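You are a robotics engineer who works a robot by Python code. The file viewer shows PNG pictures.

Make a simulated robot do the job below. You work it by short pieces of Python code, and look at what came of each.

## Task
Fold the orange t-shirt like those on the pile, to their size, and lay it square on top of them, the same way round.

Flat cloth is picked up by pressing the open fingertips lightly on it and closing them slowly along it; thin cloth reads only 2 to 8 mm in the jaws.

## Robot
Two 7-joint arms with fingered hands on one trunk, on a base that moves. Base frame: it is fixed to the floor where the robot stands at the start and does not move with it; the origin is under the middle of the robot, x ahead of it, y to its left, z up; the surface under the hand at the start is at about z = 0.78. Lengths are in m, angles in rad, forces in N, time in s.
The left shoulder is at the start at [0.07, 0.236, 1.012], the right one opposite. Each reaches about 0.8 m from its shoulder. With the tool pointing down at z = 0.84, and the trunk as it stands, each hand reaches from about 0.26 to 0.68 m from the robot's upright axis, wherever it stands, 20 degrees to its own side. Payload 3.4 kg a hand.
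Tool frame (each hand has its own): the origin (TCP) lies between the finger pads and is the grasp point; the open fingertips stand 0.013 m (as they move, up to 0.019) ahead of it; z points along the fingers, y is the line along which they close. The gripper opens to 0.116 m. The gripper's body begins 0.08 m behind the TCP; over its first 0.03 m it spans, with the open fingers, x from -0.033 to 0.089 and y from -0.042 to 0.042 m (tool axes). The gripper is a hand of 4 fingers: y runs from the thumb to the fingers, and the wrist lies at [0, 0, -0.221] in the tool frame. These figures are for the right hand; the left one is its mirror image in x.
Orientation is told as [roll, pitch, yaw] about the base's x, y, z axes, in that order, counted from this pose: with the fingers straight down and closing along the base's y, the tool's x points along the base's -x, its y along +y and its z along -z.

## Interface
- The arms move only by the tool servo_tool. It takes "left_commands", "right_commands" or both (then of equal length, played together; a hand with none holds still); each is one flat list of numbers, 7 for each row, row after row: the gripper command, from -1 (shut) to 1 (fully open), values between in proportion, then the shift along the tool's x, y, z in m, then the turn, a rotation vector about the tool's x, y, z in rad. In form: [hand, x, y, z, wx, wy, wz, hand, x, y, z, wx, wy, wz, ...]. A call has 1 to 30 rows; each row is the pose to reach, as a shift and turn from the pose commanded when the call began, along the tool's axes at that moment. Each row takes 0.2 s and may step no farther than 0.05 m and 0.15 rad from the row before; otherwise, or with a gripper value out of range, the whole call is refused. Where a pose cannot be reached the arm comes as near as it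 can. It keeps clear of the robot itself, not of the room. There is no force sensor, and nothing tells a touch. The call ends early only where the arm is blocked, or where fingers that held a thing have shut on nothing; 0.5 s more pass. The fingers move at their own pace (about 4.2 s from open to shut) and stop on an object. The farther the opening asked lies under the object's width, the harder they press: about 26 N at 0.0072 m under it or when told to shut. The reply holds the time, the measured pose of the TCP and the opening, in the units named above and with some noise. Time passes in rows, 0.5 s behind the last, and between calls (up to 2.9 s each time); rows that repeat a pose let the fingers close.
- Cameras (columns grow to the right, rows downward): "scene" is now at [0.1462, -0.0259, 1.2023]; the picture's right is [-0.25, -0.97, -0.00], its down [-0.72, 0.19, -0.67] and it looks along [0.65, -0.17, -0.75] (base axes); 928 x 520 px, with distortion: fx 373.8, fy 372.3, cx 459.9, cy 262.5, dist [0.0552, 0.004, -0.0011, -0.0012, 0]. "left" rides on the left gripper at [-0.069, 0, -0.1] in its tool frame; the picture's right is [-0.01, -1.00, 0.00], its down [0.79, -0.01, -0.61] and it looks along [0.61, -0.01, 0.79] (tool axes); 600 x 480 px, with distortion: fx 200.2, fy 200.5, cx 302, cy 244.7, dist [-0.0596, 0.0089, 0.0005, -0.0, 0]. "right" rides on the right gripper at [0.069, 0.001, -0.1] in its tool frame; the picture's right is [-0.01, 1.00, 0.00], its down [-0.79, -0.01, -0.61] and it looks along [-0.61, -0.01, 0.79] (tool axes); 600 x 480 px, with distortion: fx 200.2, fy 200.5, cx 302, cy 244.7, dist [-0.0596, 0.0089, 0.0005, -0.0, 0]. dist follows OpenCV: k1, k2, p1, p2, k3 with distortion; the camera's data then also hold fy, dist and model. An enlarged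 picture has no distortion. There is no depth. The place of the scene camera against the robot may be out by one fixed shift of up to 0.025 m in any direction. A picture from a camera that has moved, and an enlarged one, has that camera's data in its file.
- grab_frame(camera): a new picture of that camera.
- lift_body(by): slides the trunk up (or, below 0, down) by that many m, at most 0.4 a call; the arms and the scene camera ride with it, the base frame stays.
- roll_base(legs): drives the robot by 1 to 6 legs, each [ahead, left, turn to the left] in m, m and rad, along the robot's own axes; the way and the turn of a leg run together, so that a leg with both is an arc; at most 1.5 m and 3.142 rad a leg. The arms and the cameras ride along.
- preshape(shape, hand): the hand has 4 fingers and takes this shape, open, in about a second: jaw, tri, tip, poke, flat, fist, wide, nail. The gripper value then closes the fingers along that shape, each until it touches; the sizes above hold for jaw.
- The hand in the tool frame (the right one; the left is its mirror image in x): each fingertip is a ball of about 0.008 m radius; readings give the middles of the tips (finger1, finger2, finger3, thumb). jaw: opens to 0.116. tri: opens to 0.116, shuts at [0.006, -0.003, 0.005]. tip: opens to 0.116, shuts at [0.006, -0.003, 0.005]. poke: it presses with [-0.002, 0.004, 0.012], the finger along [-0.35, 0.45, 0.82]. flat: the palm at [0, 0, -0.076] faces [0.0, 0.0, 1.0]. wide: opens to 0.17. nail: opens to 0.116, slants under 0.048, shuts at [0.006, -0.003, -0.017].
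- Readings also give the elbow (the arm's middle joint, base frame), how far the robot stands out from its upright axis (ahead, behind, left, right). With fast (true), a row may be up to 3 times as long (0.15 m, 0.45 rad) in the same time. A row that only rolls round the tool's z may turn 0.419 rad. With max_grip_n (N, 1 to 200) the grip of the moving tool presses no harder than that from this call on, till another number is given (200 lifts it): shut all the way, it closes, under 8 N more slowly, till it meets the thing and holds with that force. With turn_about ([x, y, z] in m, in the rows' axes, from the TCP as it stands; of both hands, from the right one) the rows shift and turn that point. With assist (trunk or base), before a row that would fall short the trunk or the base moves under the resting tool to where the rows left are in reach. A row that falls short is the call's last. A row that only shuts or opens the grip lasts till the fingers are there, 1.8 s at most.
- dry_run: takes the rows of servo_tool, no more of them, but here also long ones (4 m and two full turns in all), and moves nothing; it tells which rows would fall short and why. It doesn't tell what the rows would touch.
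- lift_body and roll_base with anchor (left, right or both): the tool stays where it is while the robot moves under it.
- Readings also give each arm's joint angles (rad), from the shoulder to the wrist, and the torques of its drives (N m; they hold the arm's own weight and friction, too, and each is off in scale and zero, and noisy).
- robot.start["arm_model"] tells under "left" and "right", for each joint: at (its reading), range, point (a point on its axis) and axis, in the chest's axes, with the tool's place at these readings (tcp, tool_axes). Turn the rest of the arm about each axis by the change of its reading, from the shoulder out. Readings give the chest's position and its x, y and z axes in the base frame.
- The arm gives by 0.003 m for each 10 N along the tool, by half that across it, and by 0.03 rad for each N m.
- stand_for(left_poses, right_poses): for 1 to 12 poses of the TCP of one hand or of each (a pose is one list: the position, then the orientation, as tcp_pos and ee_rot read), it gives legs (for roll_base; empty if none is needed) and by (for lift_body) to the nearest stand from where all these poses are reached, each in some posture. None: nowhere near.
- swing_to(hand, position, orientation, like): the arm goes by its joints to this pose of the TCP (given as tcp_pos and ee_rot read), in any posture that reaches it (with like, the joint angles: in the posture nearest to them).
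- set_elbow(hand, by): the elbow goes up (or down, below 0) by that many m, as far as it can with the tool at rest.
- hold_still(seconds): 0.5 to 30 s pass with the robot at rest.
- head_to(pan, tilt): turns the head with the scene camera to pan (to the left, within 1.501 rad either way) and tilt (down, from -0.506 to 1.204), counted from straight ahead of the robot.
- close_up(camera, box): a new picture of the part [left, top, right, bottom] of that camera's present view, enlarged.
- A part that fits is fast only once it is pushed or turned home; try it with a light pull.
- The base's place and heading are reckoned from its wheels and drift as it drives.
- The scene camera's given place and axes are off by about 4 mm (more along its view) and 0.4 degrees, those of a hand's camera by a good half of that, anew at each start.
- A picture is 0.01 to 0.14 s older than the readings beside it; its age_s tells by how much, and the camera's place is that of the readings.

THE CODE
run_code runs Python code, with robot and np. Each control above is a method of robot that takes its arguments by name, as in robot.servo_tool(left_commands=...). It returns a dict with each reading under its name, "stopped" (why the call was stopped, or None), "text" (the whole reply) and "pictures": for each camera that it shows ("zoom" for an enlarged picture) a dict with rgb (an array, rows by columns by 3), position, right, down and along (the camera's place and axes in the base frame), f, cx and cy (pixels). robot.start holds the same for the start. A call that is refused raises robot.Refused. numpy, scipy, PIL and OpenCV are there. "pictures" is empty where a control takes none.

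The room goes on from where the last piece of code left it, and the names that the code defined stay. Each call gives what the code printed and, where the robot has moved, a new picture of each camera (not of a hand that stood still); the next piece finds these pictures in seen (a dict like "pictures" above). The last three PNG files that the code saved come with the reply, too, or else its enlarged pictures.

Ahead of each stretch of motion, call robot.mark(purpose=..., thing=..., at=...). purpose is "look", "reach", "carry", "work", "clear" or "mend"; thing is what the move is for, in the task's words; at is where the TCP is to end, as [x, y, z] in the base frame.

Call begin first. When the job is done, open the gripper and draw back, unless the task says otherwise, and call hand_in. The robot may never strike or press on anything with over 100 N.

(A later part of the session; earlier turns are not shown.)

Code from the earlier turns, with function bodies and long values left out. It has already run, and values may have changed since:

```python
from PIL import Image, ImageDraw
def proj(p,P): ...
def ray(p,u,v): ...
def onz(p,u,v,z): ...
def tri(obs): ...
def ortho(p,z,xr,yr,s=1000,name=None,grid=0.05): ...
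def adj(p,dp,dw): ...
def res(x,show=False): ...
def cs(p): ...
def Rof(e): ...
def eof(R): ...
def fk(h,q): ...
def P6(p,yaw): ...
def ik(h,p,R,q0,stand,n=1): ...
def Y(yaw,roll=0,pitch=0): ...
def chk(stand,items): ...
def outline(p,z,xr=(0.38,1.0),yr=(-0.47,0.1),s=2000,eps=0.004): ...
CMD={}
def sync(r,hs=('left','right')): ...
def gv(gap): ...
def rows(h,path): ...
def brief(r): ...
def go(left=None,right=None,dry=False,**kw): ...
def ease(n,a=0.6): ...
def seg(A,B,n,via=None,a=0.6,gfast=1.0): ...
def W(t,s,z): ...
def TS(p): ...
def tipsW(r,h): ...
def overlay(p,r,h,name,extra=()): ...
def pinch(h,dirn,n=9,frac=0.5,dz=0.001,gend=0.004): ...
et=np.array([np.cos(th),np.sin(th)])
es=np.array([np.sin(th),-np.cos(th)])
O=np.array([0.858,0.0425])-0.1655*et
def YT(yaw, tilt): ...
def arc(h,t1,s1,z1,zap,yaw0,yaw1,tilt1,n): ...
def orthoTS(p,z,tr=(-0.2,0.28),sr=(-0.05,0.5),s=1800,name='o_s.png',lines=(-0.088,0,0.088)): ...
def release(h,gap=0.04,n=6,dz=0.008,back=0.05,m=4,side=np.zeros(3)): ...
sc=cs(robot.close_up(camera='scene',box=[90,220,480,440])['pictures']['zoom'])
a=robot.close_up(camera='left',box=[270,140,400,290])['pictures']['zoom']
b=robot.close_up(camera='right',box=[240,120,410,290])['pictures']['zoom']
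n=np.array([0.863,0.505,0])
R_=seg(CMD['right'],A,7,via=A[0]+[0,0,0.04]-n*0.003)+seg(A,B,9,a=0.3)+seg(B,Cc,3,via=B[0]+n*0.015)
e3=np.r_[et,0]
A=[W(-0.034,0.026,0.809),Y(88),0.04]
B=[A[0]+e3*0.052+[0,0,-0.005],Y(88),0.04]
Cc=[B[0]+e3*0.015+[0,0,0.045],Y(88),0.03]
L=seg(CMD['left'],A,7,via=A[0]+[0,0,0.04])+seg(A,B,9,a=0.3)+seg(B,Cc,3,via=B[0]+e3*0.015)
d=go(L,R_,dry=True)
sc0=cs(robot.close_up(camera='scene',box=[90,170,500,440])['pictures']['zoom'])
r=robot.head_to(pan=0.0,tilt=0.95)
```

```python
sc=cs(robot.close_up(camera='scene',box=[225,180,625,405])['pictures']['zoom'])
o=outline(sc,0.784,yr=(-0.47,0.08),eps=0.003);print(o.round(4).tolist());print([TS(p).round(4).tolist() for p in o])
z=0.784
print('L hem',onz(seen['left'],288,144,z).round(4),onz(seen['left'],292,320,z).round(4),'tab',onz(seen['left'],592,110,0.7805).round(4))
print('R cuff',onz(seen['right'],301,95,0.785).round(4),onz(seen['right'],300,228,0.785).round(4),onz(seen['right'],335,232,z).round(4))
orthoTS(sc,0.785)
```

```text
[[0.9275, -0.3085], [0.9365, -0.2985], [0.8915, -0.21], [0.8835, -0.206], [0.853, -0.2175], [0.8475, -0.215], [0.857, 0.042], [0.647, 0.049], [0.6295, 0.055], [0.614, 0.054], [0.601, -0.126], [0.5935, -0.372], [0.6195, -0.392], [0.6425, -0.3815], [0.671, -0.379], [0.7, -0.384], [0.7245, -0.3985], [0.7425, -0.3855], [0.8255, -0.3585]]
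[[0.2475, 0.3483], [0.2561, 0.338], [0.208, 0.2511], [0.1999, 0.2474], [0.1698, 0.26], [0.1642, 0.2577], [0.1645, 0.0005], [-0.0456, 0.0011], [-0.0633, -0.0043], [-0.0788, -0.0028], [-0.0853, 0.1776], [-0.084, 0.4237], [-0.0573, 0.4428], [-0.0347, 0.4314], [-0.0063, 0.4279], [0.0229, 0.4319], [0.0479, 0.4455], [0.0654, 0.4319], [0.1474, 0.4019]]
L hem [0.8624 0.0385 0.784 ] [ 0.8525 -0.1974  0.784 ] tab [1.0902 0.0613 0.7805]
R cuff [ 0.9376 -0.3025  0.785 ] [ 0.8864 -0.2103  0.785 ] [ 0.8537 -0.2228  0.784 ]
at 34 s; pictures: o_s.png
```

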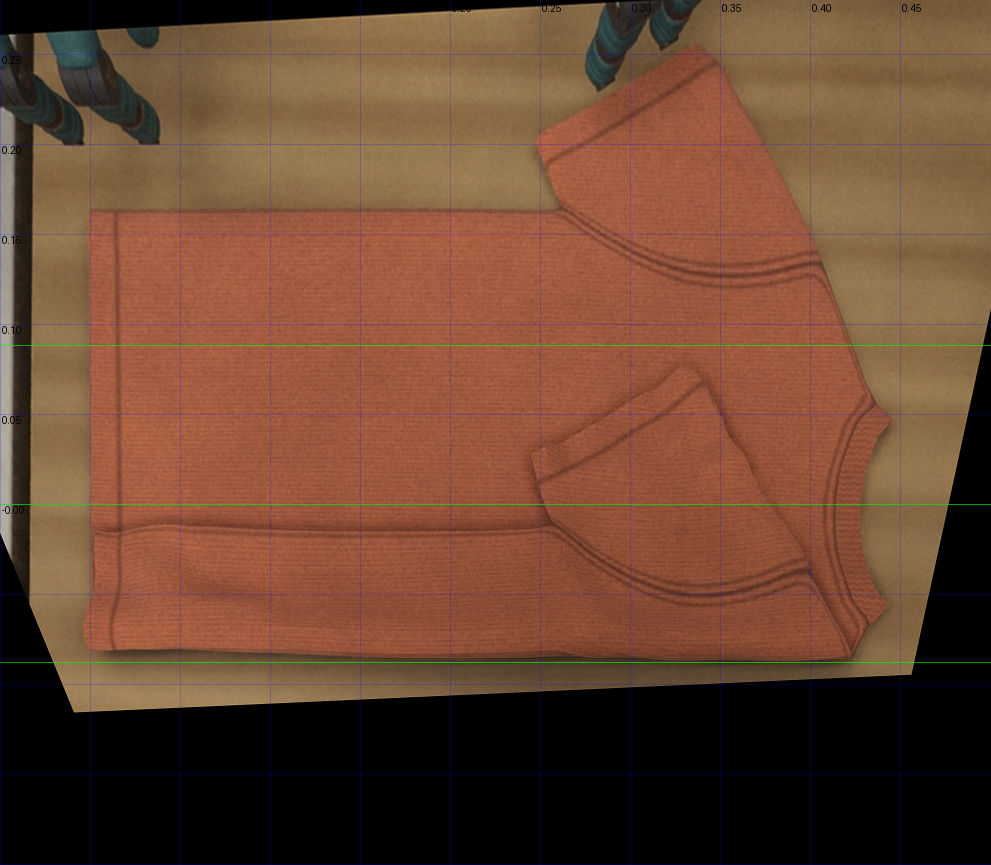

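```python
gL,gR=0.028,0.031
pL=np.r_[np.array([0.8612,0.008])-et*(0.0025+(gL+0.016)/2),0.7925]
c1=np.array([0.938,-0.300]);c0=np.array([0.8885,-0.208]);cd=(c0-c1)/np.linalg.norm(c0-c1);cn=-np.array([cd[1],-cd[0]])
pR=np.r_[c1+cd*0.042+cn*(0.003+(gR+0.016)/2),0.7928];print(pL,pR,cn)
L=seg(CMD['left'],[pL,Y(88),gL],8,via=pL+[0,0,0.045],a=0.9)
R_=seg(CMD['right'],[pR,Y(118.3),gR],8,via=pR+[0,0,0.045],a=0.9)
d=go(L,R_,dry=True);print(d['text'])
robot.mark(purpose='reach',thing='orange t-shirt (far side)',at=[float(x) for x in pR])
r=go(L,R_);brief(r)
```

```text
[0.83671568 0.0088764  0.7925    ] [ 0.89476324 -0.27556984  0.7928    ] [-0.88062473 -0.47381439]
every row is in reach
left fingertips at the last pose, as now bent (base frame): [[0.815, 0.028, 0.788], [0.813, -0.01, 0.787], [0.859, -0.011, 0.787], [0.86, 0.026, 0.788]]
right fingertips at the last pose, as now bent (base frame): [[0.88, -0.305, 0.789], [0.861, -0.272, 0.789], [0.91, -0.246, 0.788], [0.928, -0.279, 0.788]]
t 36.2 stopped None
  left tcp [0.8369, 0.0088, 0.7947] d [ 0.0002 -0.0001  0.0022] rot [ 0.1 -0.1 88.1] gap 0.0296
    tips [[-0.0186, 0.0205, 0.0037], [0.0191, 0.0209, 0.0041], [0.0195, -0.023, 0.0053], [-0.0182, -0.0217, 0.0036]]
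    q [1.829, 0.71, -2.101, 1.559, -1.36, 1.22, 0.719] tau [8.58, -1.2, 4.69, -1.42, -0.19, -0.16, 0.01] el [0.606, 0.183, 1.116]
  right tcp [0.8948, -0.2755, 0.7956] d [0.     0.0001 0.0028] rot [-3.000e-01 -1.000e-01  1.186e+02] gap 0.0316
    tips [[0.0188, 0.0234, 0.0052], [-0.0195, 0.0241, 0.0033], [-0.0191, -0.0235, 0.0041], [0.0187, -0.0234, 0.0055]]
    q [1.672, 0.166, -1.972, 1.007, -1.272, 1.299, 0.288] tau [15.57, -0.16, 4.14, -0.62, -0.09, 0.16, 0.04] el [0.664, -0.467, 1.089]
  base [0.3161, -0.2153, 0.012] [0.3209, -0.2133, 1.0727]
at 36 s; pictures: scene, right, left
```

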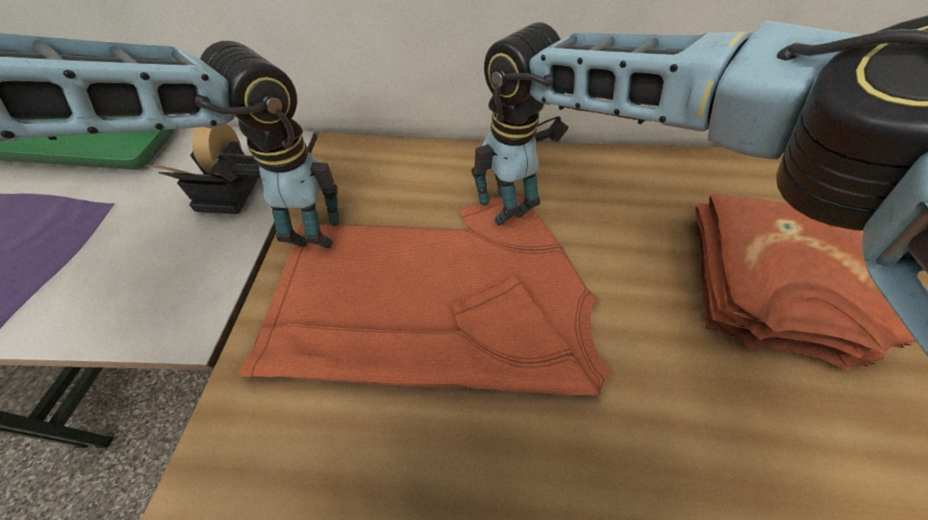

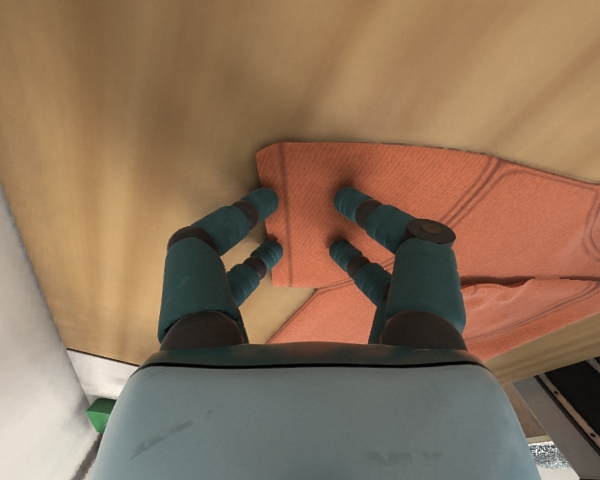

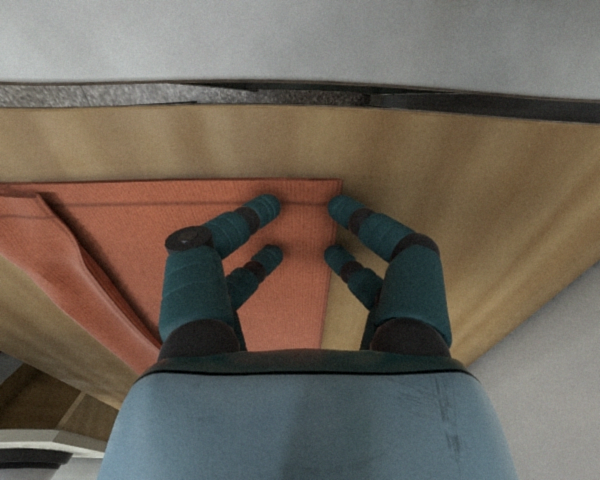

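```python
robot.mark(purpose='work',thing='orange t-shirt (pinch the far side)',at=[float(x) for x in pR+np.r_[cn*0.014,0]])
r=go(pinch('left',-et,n=7,dz=0.0),pinch('right',cn,n=7,dz=0.0));brief(r)
a=robot.close_up(camera='left',box=[255,160,355,280])['pictures']['zoom']
b=robot.close_up(camera='right',box=[245,140,375,300])['pictures']['zoom']
sc=cs(robot.close_up(camera='scene',box=[225,180,625,405])['pictures']['zoom'])
Image.fromarray(np.hstack([a['rgb'],b['rgb']])).save('a.png');orthoTS(sc,0.785)
```

```text
t 38.7 stopped None
  left tcp [0.8248, 0.0093, 0.7936] d [ 0.0001 -0.      0.0011] rot [-0.1 -0.1 88. ] gap 0.0138
    tips [[-0.018, 0.0053, 0.0001], [0.0191, 0.0068, 0.002], [0.0189, -0.0066, 0.0013], [-0.0179, -0.0102, 0.0019]]
    q [1.845, 0.745, -2.112, 1.628, -1.384, 1.213, 0.756] tau [8.93, -0.95, 4.4, -1.39, 0.07, 0.21, -0.01] el [0.6, 0.191, 1.117]
  right tcp [0.8832, -0.2821, 0.7936] d [ 0.0003 -0.0001  0.0008] rot [ -0.2  -0.2 118.6] gap 0.0143
    tips [[0.0195, 0.0053, 0.0012], [-0.019, 0.0086, 0.0004], [-0.0196, -0.0086, 0.001], [0.0186, -0.0101, 0.0014]]
    q [1.691, 0.222, -1.981, 1.114, -1.285, 1.279, 0.333] tau [17.78, 0.17, 5.58, -0.76, -0.1, 0.22, 0.04] el [0.662, -0.482, 1.094]
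  base [0.3161, -0.2153, 0.01] [0.3218, -0.2132, 1.0725]
at 39 s; pictures: scene, right, left, a.png, o_s.png
```

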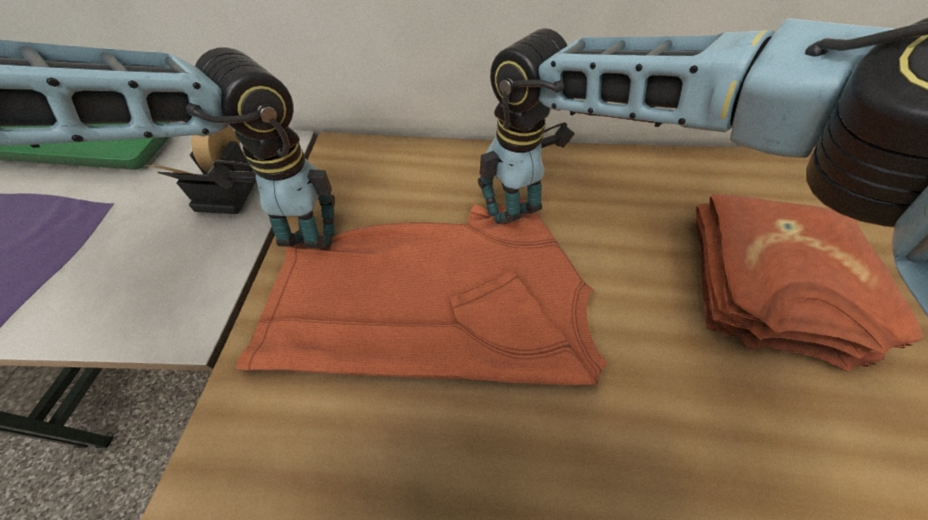

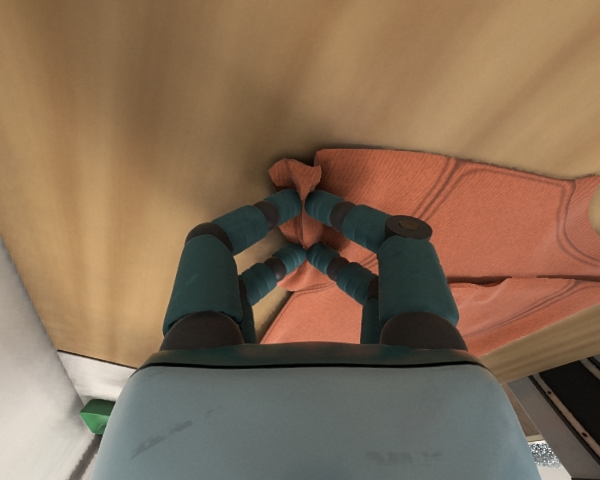

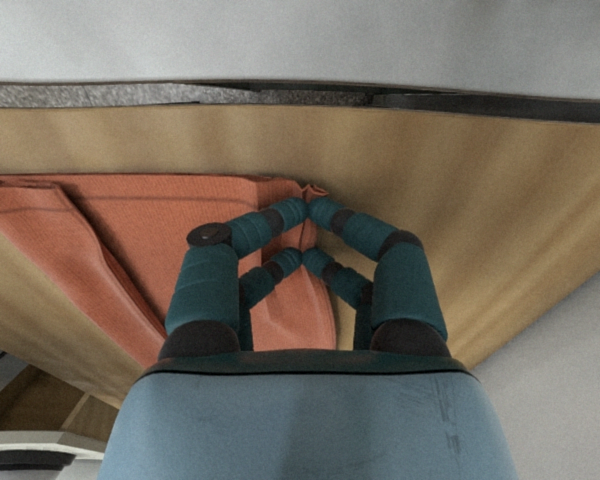

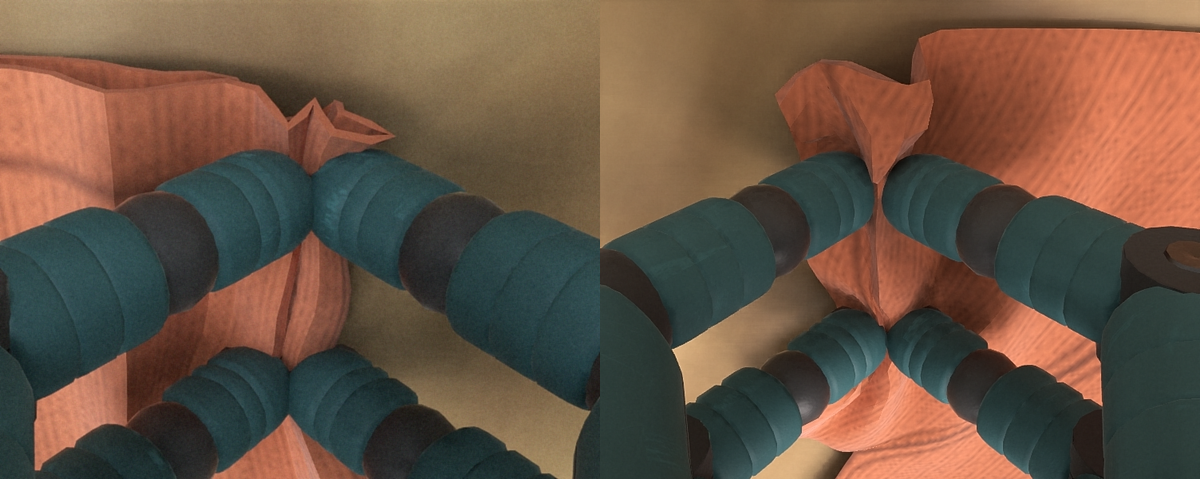

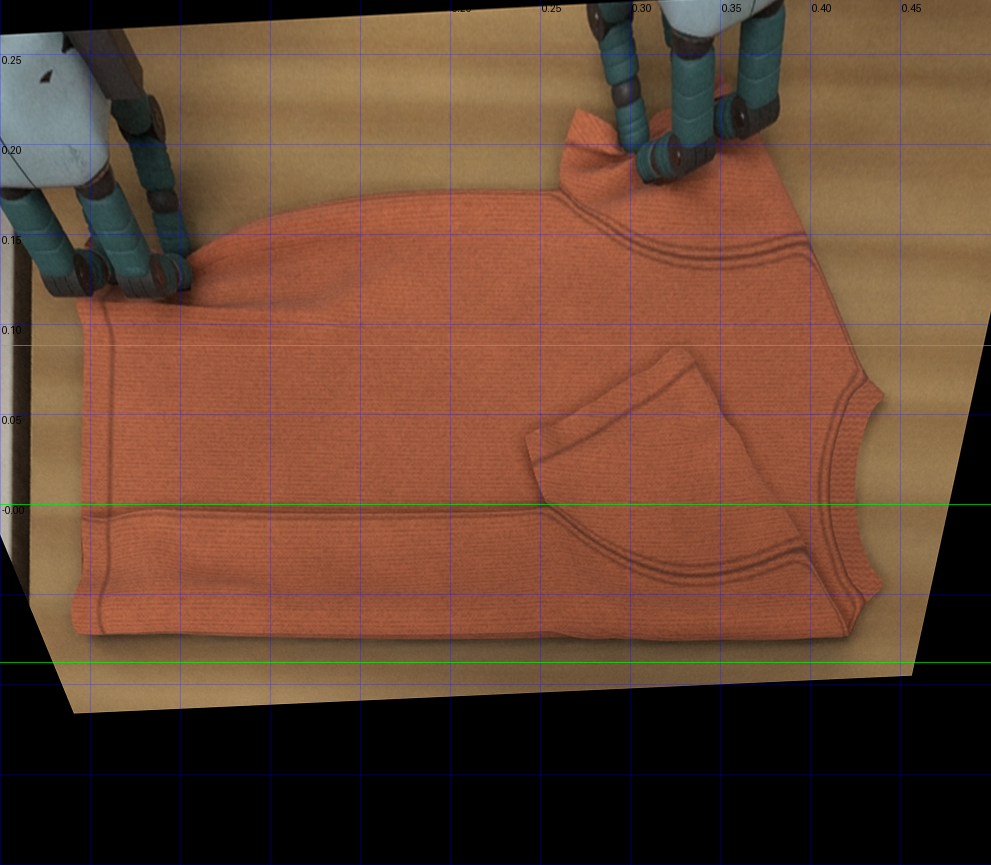

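```python
O=O+0.012*et-0.004*es
tl,sl_=TS(CMD['left'][0]);tr,sr=TS(CMD['right'][0]);print(tl,sl_,tr,sr)
L=arc('left',0.057,sl_,0.805,0.833,88,88,-30,18)
R_=arc('right',-0.003,sr+0.002,0.810,0.888,118.3,57.6,-20,18)
d=go(L,R_,dry=True);print(d['text'])
robot.mark(purpose='work',thing='orange t-shirt (fold the far side in)',at=[float(x) for x in R_[-1][0]])
r=go(L[:6],R_[:6]);brief(r)
```

```text
0.12143207273419072 0.03836345051473794 0.1899655713509335 0.32736886357491995
every row is in reach
left fingertips at the last pose, as now bent (base frame): [[0.757, 0.03, 0.802], [0.755, -0.008, 0.8], [0.766, -0.008, 0.807], [0.771, 0.029, 0.808]]
right fingertips at the last pose, as now bent (base frame): [[0.675, -0.291, 0.807], [0.694, -0.258, 0.806], [0.707, -0.266, 0.811], [0.688, -0.299, 0.811]]
STOPPED stopped in row 6 (left hand): the held thing left the tool; the commanded pose is now the measured one
time_s: 40.8
left_tcp_pos: [0.8088, 0.0094, 0.8229]
left_ee_rot: [-0.131, 0.002, 1.538]
left_finger_gap: 0.0
left_shape: jaw
left_fingertips: [[-0.0187, 0.0066, 0.0057], [0.0192, 0.0129, 0.0047], [0.0192, -0.0129, 0.004], [-0.0178, -0.0077, 0.006]]
left_joint angles: [1.951, 0.876, -2.121, 1.866, -1.513, 1.18, 0.894]
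left_joint torques: [9.27, -0.8, 6.06, -0.99, -0.1, -0.09, -0.08]
left_elbow: [0.572, 0.218, 1.131]
right_tcp_pos: [0.8347, -0.2813, 0.8662]
right_ee_rot: [-0.085, -0.002, 1.805]
right_finger_gap: 0.0139
right_shape: jaw
right_fingertips: [[0.0195, 0.0053, 0.0012], [-0.019, 0.0086
t 40.8 stopped stopped in row 6 (left hand): the held thing left the tool; the commanded pose is now the measured one
  left tcp [0.8088, 0.0094, 0.8229] d [ 0.0001 -0.0005 -0.0002] rot [-7.5  0.1 88.1] gap 0.0
    tips [[-0.0187, 0.0066, 0.0057], [0.0192, 0.0129, 0.0047], [0.0192, -0.0129, 0.004], [-0.0178, -0.0077, 0.006]]
    q [1.951, 0.876, -2.121, 1.866, -1.513, 1.18, 0.894] tau [9.27, -0.8, 6.06, -0.99, -0.1, -0.09, -0.08] el [0.572, 0.218, 1.131]
  right tcp [0.8347, -0.2813, 0.8662] d [-0.0002 -0.0006 -0.0003] rot [-4.900e+00 -1.000e-01  1.034e+02] gap 0.0139
    tips [[0.0195, 0.0053, 0.0012], [-0.019, 0.0086, 0.0004], [-0.0189, -0.0081, 0.0022], [0.0186, -0.0101, 0.0014]]
    q [1.913, 0.403, -1.965, 1.548, -1.307, 1.274, 0.833] tau [18.36, -0.24, 8.03, -1.23, 0.01, -0.02, 0.03] el [0.641, -0.531, 1.15]
  base [0.3162, -0.2153, 0.01] [0.3222, -0.2132, 1.0725]
at 41 s; pictures: scene, right, left
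```

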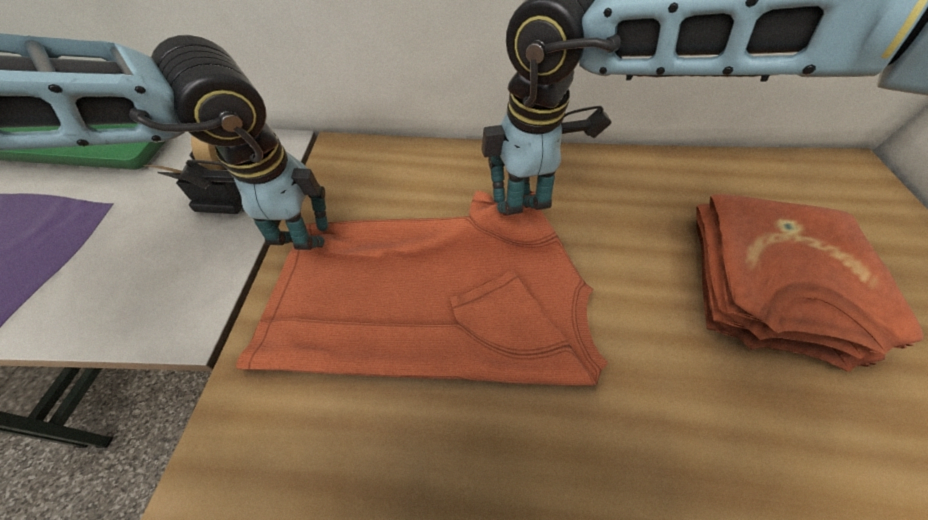

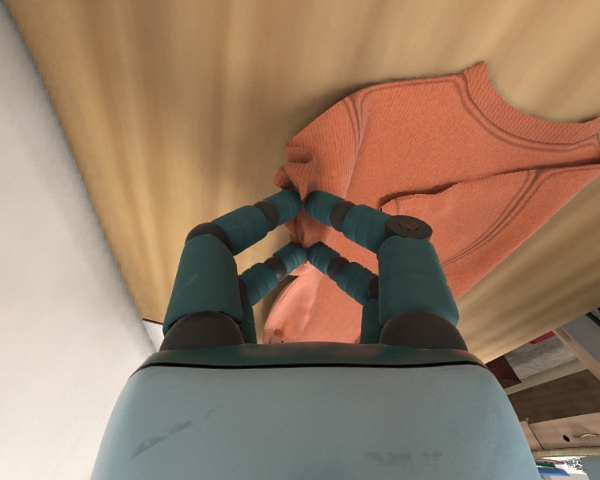

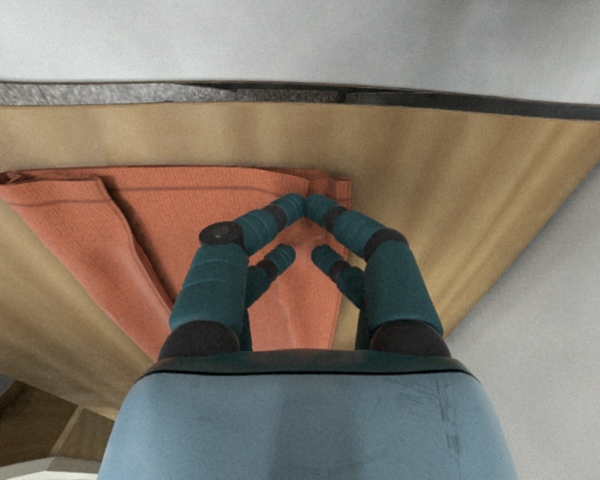

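```python
sync(r);CMD['left'][2]=0.0;CMD['right'][2]=0.0
a=robot.close_up(camera='left',box=[225,140,385,330])['pictures']['zoom']
b=robot.close_up(camera='right',box=[245,110,375,300])['pictures']['zoom']
sc=cs(robot.close_up(camera='scene',box=[250,185,430,285])['pictures']['zoom'])
for z in (0.784,0.79):print(onz(seen['left'],352,181,z).round(4),onz(seen['left'],335,320,z).round(4))
```

```text
[0.851  0.0261 0.784 ] [ 0.8527 -0.1565  0.784 ]
[0.8486 0.0284 0.79  ] [ 0.8503 -0.1463  0.79  ]
at 42 s; pictures: 074_zoom.png, 075_zoom.png, 076_zoom.png
```

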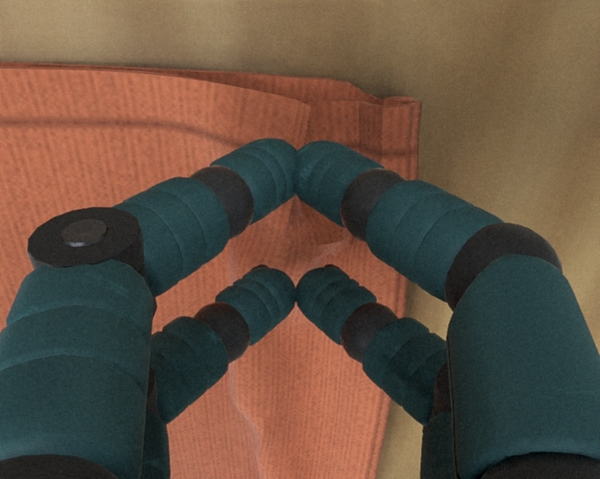

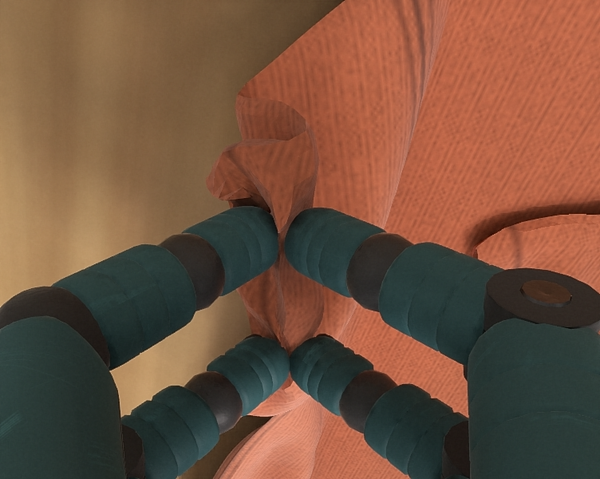

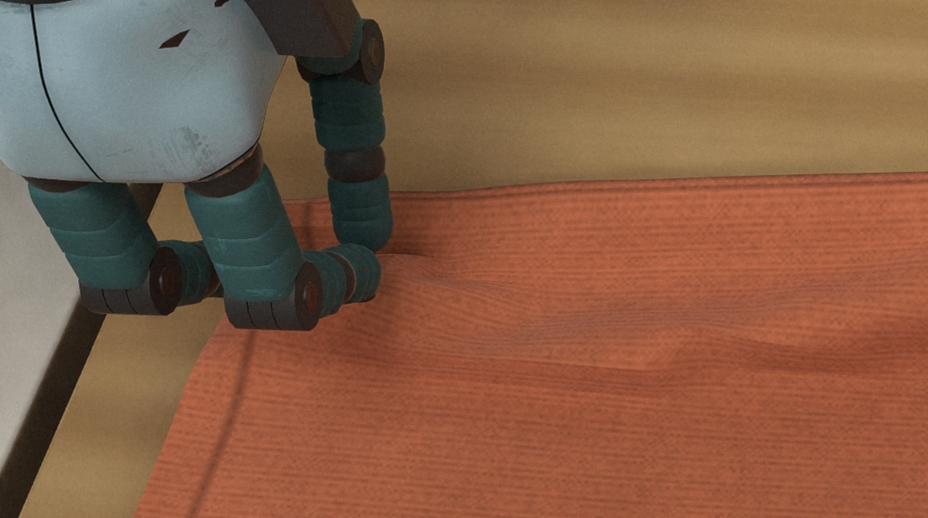

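```python
gL=0.031
pL=np.array([0.8455-(gL+0.016)/2,0.004,0.7925])
top=[np.array([pL[0],0.005,0.826]),Y(88),gL]
L=seg(CMD['left'],top,5,gfast=2.5)+seg(top,[pL,Y(88),gL],5,a=0.9)
robot.mark(purpose='mend',thing='orange t-shirt (pinch the far hem corner again)',at=[float(x) for x in pL])
r=go(L);brief(r)
```

```text
t 44.4 stopped None
  left tcp [0.8222, 0.0037, 0.7953] d [ 0.0002 -0.0003  0.0028] rot [-0.1  0.  88.1] gap 0.0316
    tips [[-0.0185, 0.024, 0.0051], [0.0191, 0.0228, 0.0053], [0.0185, -0.022, 0.0044], [-0.0177, -0.0239, 0.0041]]
    q [1.838, 0.744, -2.094, 1.641, -1.393, 1.222, 0.775] tau [7.72, -1.39, 4.19, -0.52, 0.2, -0.33, -0.08] el [0.6, 0.191, 1.116]
  right tcp [0.8342, -0.2812, 0.8665] d [-0.0005  0.0001  0.0003] rot [ -4.9   0.  103.4] gap 0.0139
    tips [[0.0195, 0.0053, 0.0012], [-0.019, 0.0086, 0.0004], [-0.0189, -0.0081, 0.0022], [0.0186, -0.0101, 0.0014]]
    q [1.913, 0.401, -1.965, 1.545, -1.307, 1.276, 0.831] tau [17.14, -0.36, 7.55, -1.58, -0.04, -0.05, 0.0] el [0.641, -0.53, 1.15]
  base [0.3161, -0.2153, 0.012] [0.3213, -0.2134, 1.0726]
at 44 s; pictures: scene, left
```

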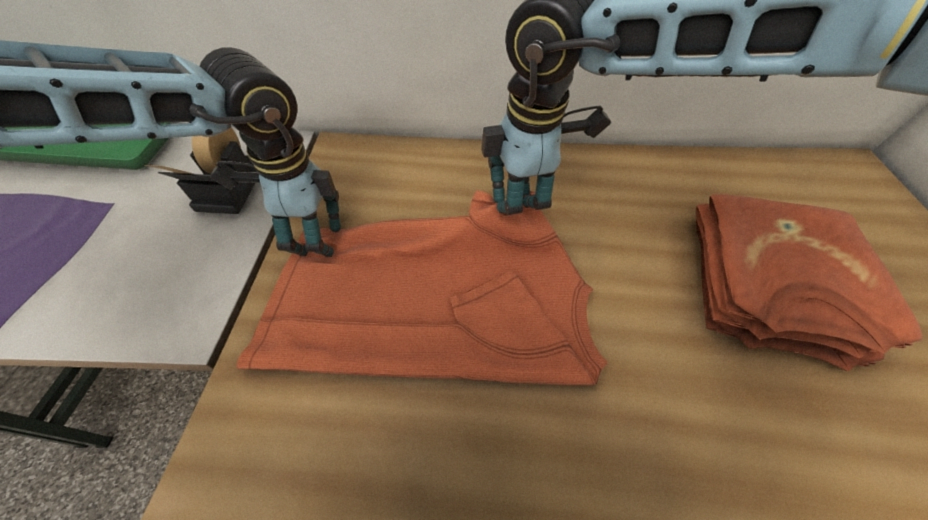

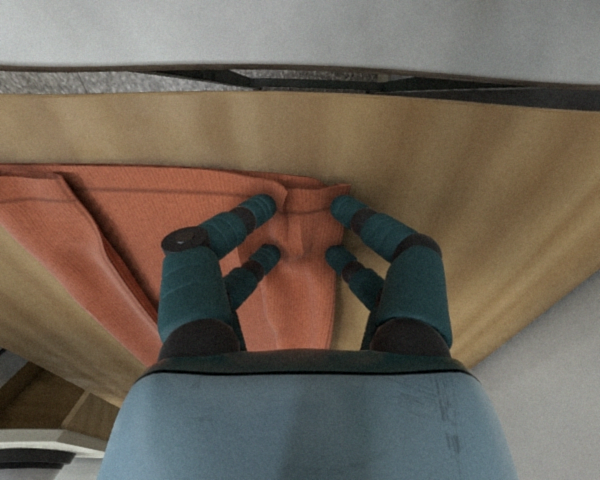

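```python
robot.mark(purpose='mend',thing='orange t-shirt (pinch the far hem corner again)',at=[0.811,0.004,0.7925])
r=go(pinch('left',-et,n=7,dz=0.0,frac=0.4));brief(r)
a=robot.close_up(camera='left',box=[255,150,355,280])['pictures']['zoom']
sc=cs(robot.close_up(camera='scene',box=[225,180,625,405])['pictures']['zoom'])
Image.fromarray(a['rgb']).save('a.png');orthoTS(sc,0.785)
```

```text
t 46.8 stopped None
  left tcp [0.8119, 0.0042, 0.794] d [ 0.0007 -0.0002  0.0015] rot [-0.1  0.  88.1] gap 0.0158
    tips [[-0.0194, 0.0061, -0.0003], [0.0189, 0.0068, 0.001], [0.0199, -0.0084, 0.0013], [-0.018, -0.0098, 0.0017]]
    q [1.848, 0.773, -2.1, 1.696, -1.41, 1.218, 0.803] tau [8.7, -1.28, 4.32, -0.51, 0.11, 0.28, 0.04] el [0.595, 0.197, 1.117]
  right tcp [0.8346, -0.2813, 0.8663] d [-0.0001  0.      0.0001] rot [-4.900e+00 -1.000e-01  1.034e+02] gap 0.0139
    tips [[0.0195, 0.0053, 0.0012], [-0.019, 0.0086, 0.0004], [-0.0189, -0.0081, 0.0022], [0.0186, -0.0101, 0.0014]]
    q [1.913, 0.401, -1.965, 1.546, -1.307, 1.276, 0.833] tau [18.02, 0.31, 7.67, -1.19, -0.08, -0.07, 0.05] el [0.641, -0.53, 1.15]
  base [0.3161, -0.2153, 0.01] [0.322, -0.2135, 1.0725]
at 47 s; pictures: scene, left, a.png, o_s.png
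```

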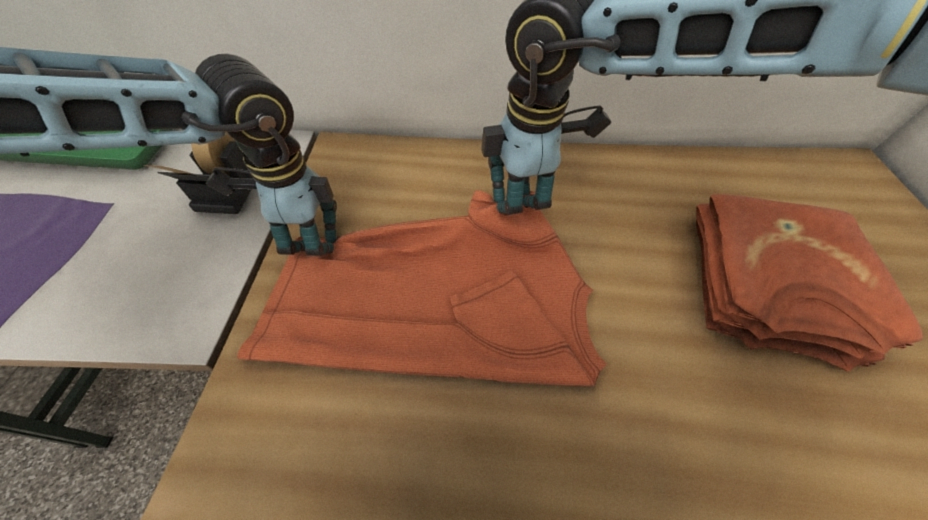

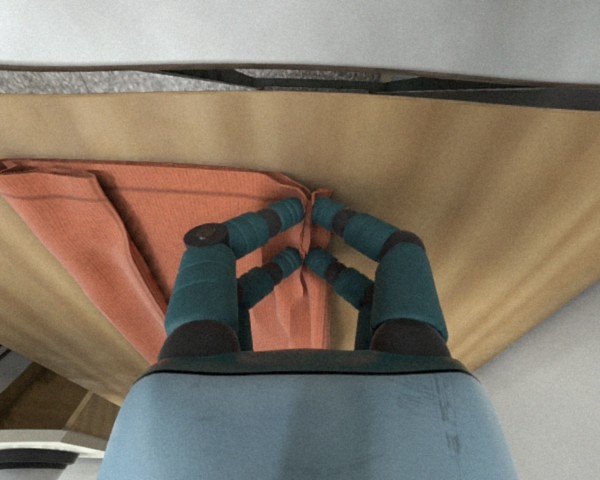

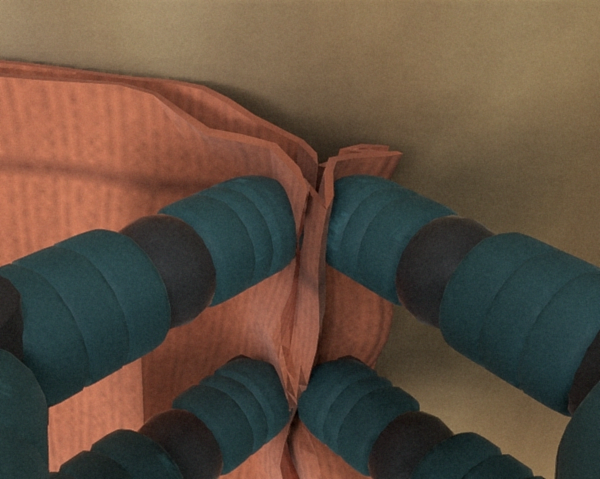

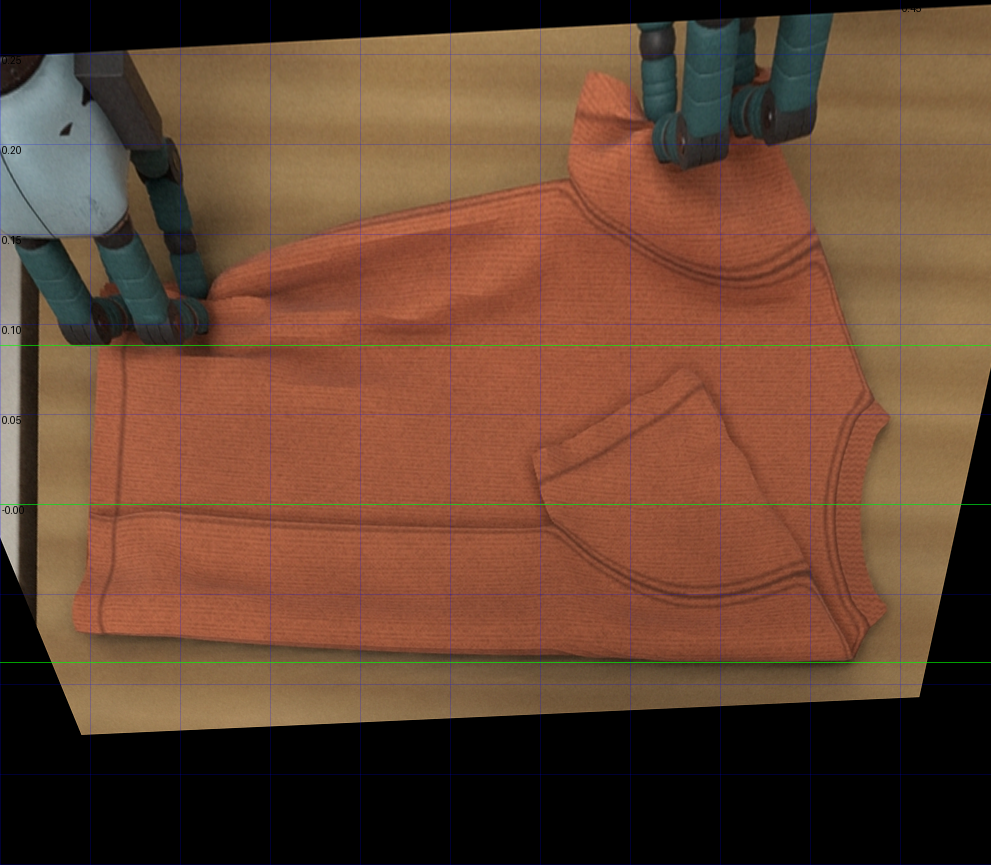

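```python
tl,sl_=TS(CMD['left'][0]);print(tl,sl_)
L=[]
p0=CMD['left'][0]
for u in ease(12,0.5):
    t=(1-u)**2*tl+2*u*(1-u)*0.075+u*u*0.086
    z=(1-u)**2*p0[2]+2*u*(1-u)*0.85+u*u*0.808
    L.append([W(t,sl_-0.003*u,z),YT(88,-35*u),0.0])
R2=R_[6:]
R2[-1][0]=R2[-1][0]+[0,0,0.002]
d=go(L,R2,dry=True);print(d['text'])
robot.mark(purpose='work',thing='orange t-shirt (fold the far side in)',at=[float(x) for x in R2[-1][0]])
r=go(L,R2);brief(r)
sc=cs(robot.close_up(camera='scene',box=[225,180,625,405])['pictures']['zoom']);orthoTS(sc,0.785)
```

```text
0.10810024755515665 0.04376313783839936
every row is in reach
left fingertips at the last pose, as now bent (base frame): [[0.785, 0.027, 0.805], [0.783, -0.011, 0.803], [0.796, -0.011, 0.812], [0.799, 0.025, 0.812]]
right fingertips at the last pose, as now bent (base frame): [[0.675, -0.29, 0.809], [0.694, -0.257, 0.808], [0.707, -0.265, 0.813], [0.688, -0.298, 0.813]]
t 49.8 stopped None
  left tcp [0.7886, 0.0082, 0.808] d [-0.0006  0.      0.    ] rot [-35.    0.   88.1] gap 0.0138
    tips [[-0.0188, 0.0051, -0.0004], [0.0193, 0.0068, 0.0021], [0.0189, -0.0093, 0.0021], [-0.0185, -0.0103, 0.0023]]
    q [1.813, 1.15, -2.136, 2.32, -2.377, 1.061, 1.395] tau [6.47, -0.58, 4.97, 0.06, -0.55, 0.11, 0.0] el [0.519, 0.263, 1.09]
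  right tcp [0.6898, -0.2768, 0.8122] d [-0.0002  0.0003  0.0002] rot [-19.9   0.   57.5] gap 0.0138
    tips [[0.0195, 0.0053, 0.0012], [-0.019, 0.0086, 0.0004], [-0.0189, -0.0081, 0.0022], [0.0178, -0.01, 0.0018]]
    q [2.061, 0.253, -2.129, 2.176, -1.646, 1.222, 2.428] tau [12.69, 0.49, 5.88, -0.76, -0.08, 0.38, 0.02] el [0.637, -0.493, 1.187]
  base [0.3161, -0.2153, 0.01] [0.3213, -0.2129, 1.0725]
at 50 s; pictures: scene, right, left, o_s.png
```

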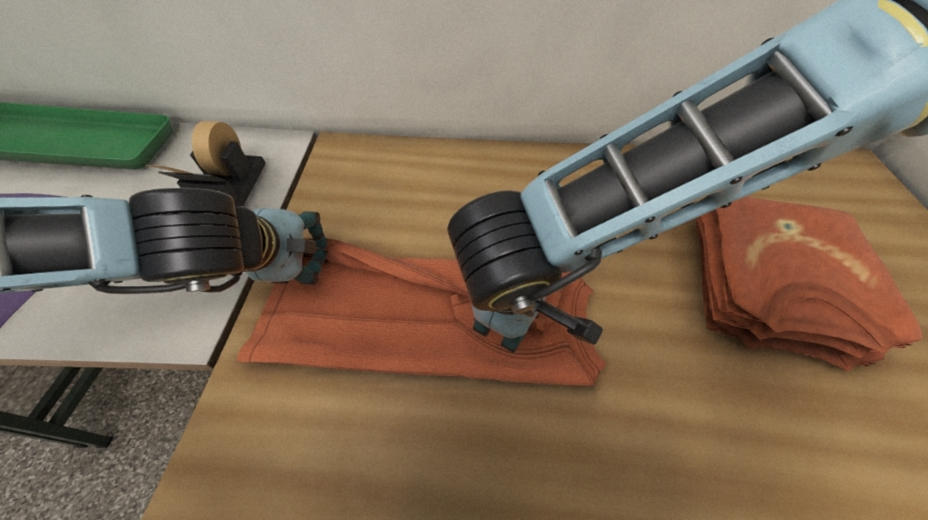

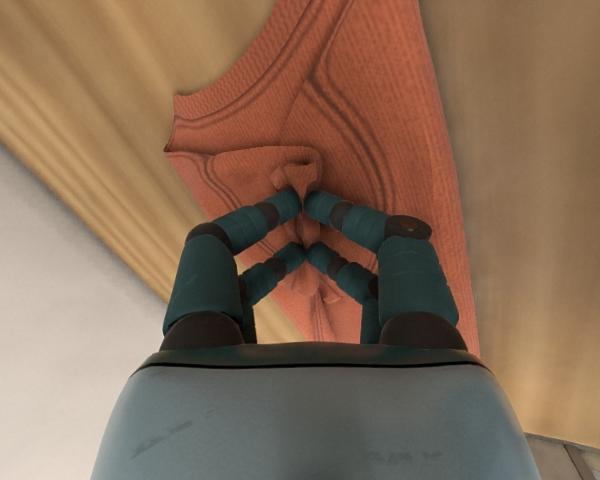

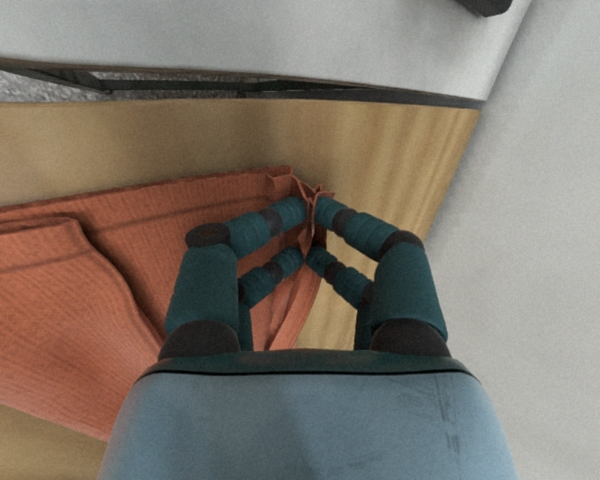

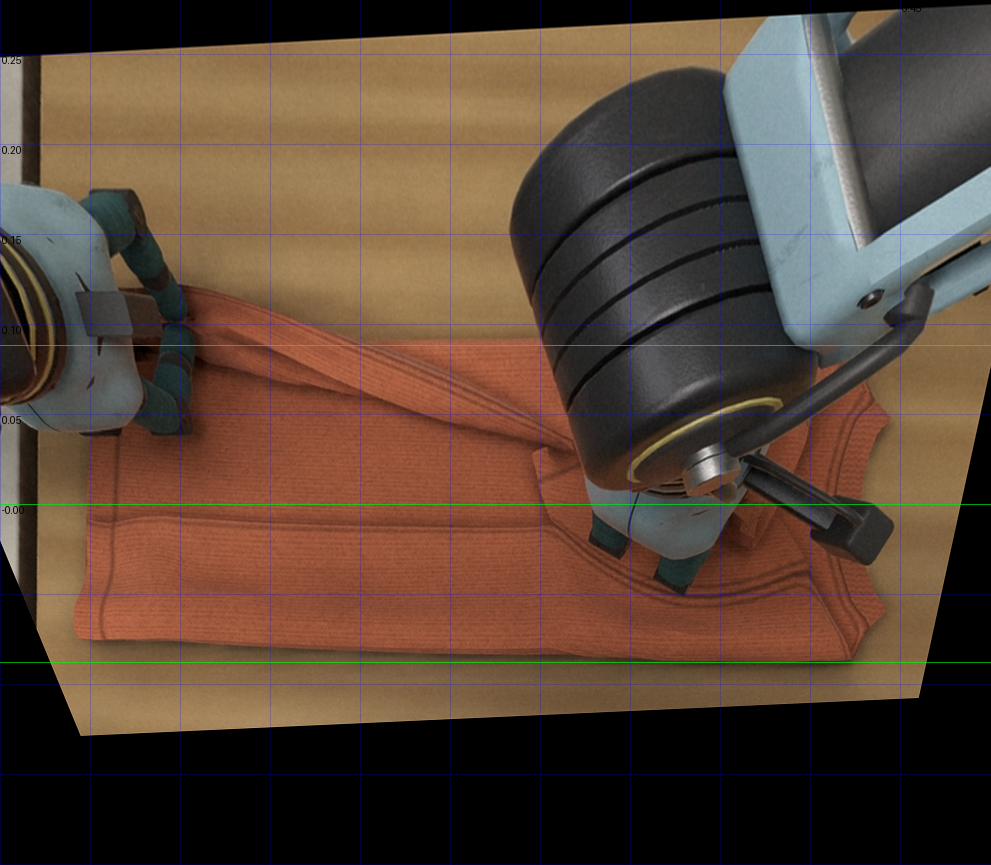

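```python
a=robot.close_up(camera='left',box=[245,150,365,290])['pictures']['zoom']
b=robot.close_up(camera='right',box=[150,80,400,330])['pictures']['zoom']
c=robot.close_up(camera='scene',box=[280,215,480,325])['pictures']['zoom']
for uv in [(165,152),(176,96),(305,345)]: print(TS(onz(seen['right'],*uv,0.787)).round(4))
for uv in [(290,167),(326,240),(297,345)]: print(TS(onz(seen['left'],*uv,0.785)).round(4))
```

```text
[0.086  0.4231]
[0.0422 0.4395]
[0.1006 0.1644]
[0.0917 0.0069]
[0.1273 0.0754]
[0.0955 0.2299]
at 51 s; pictures: 087_zoom.png, 088_zoom.png, 089_zoom.png
```

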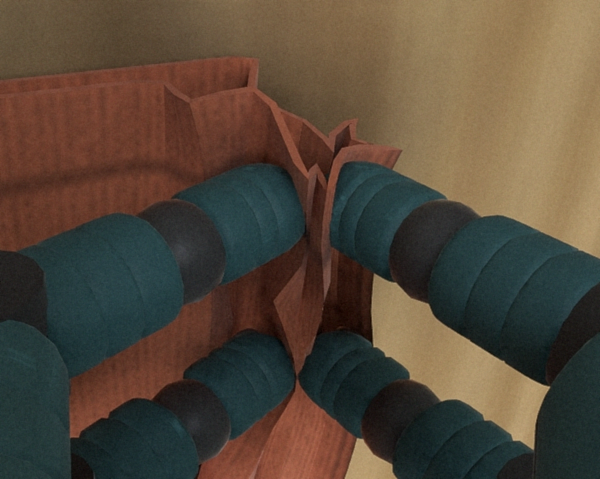

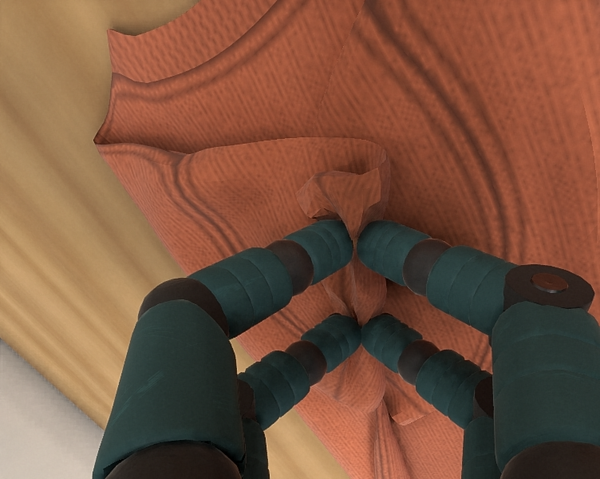

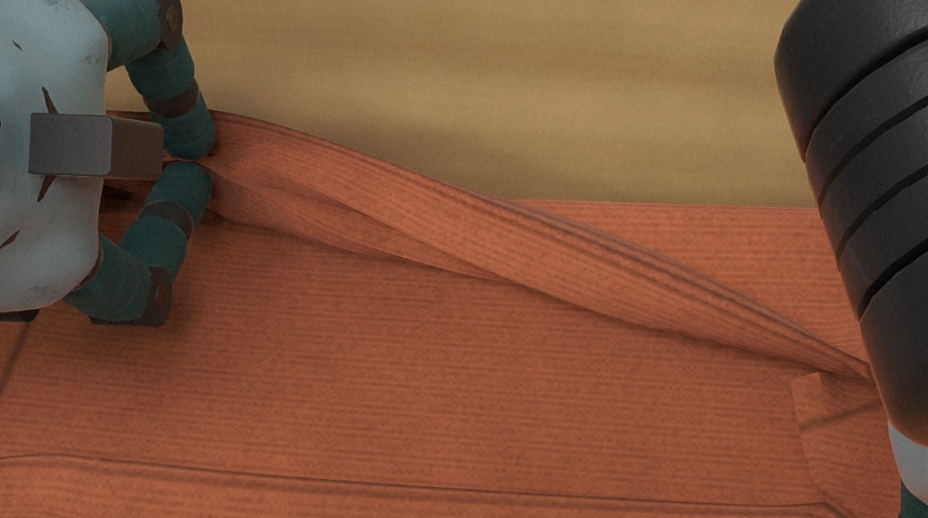

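```python
A=[W(0.084,0.038,0.812),Y(88),0.042];B=[CMD['right'][0]+[0,0,0.003],Y(57.6),0.045]
L=seg(CMD['left'],A,8,gfast=3);R_=seg(CMD['right'],B,8,gfast=3)
robot.mark(purpose='work',thing='orange t-shirt (let the far flap down)',at=[float(x) for x in B[0]])
r=go(L,R_);brief(r)
a=robot.close_up(camera='left',box=[225,150,385,290])['pictures']['zoom']
b=robot.close_up(camera='right',box=[200,120,400,320])['pictures']['zoom']
sc=cs(robot.close_up(camera='scene',box=[225,180,625,405])['pictures']['zoom']);orthoTS(sc,0.785)
Image.fromarray(np.hstack([a['rgb'],b['rgb']])).save('a.png')
```

```text
t 53.3 stopped None
  left tcp [0.7872, 0.011, 0.8118] d [-0.0001 -0.     -0.0002] rot [-0.1  0.  88.1] gap 0.0417
    tips [[-0.0192, 0.0297, 0.005], [0.0189, 0.0295, 0.0046], [0.0188, -0.0309, 0.0054], [-0.0172, -0.0287, 0.0055]]
    q [1.862, 0.878, -2.042, 1.827, -1.452, 1.29, 0.848] tau [8.79, -0.9, 6.2, -1.24, 0.04, -0.01, -0.11] el [0.576, 0.218, 1.115]
  right tcp [0.6895, -0.2771, 0.8152] d [-0.0005 -0.      0.0002] rot [-0.1  0.1 57.7] gap 0.0444
    tips [[0.0194, 0.0312, 0.0047], [-0.0193, 0.0308, 0.0045], [-0.0195, -0.0304, 0.0046], [0.018, -0.0303, 0.0055]]
    q [1.967, 0.48, -2.065, 2.072, -1.393, 1.148, 2.037] tau [13.82, 0.3, 7.21, -0.79, -0.04, -0.05, -0.02] el [0.631, -0.552, 1.158]
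  base [0.3161, -0.2153, 0.01] [0.3218, -0.2132, 1.0719]
at 53 s; pictures: scene, right, left, o_s.png, a.png
```

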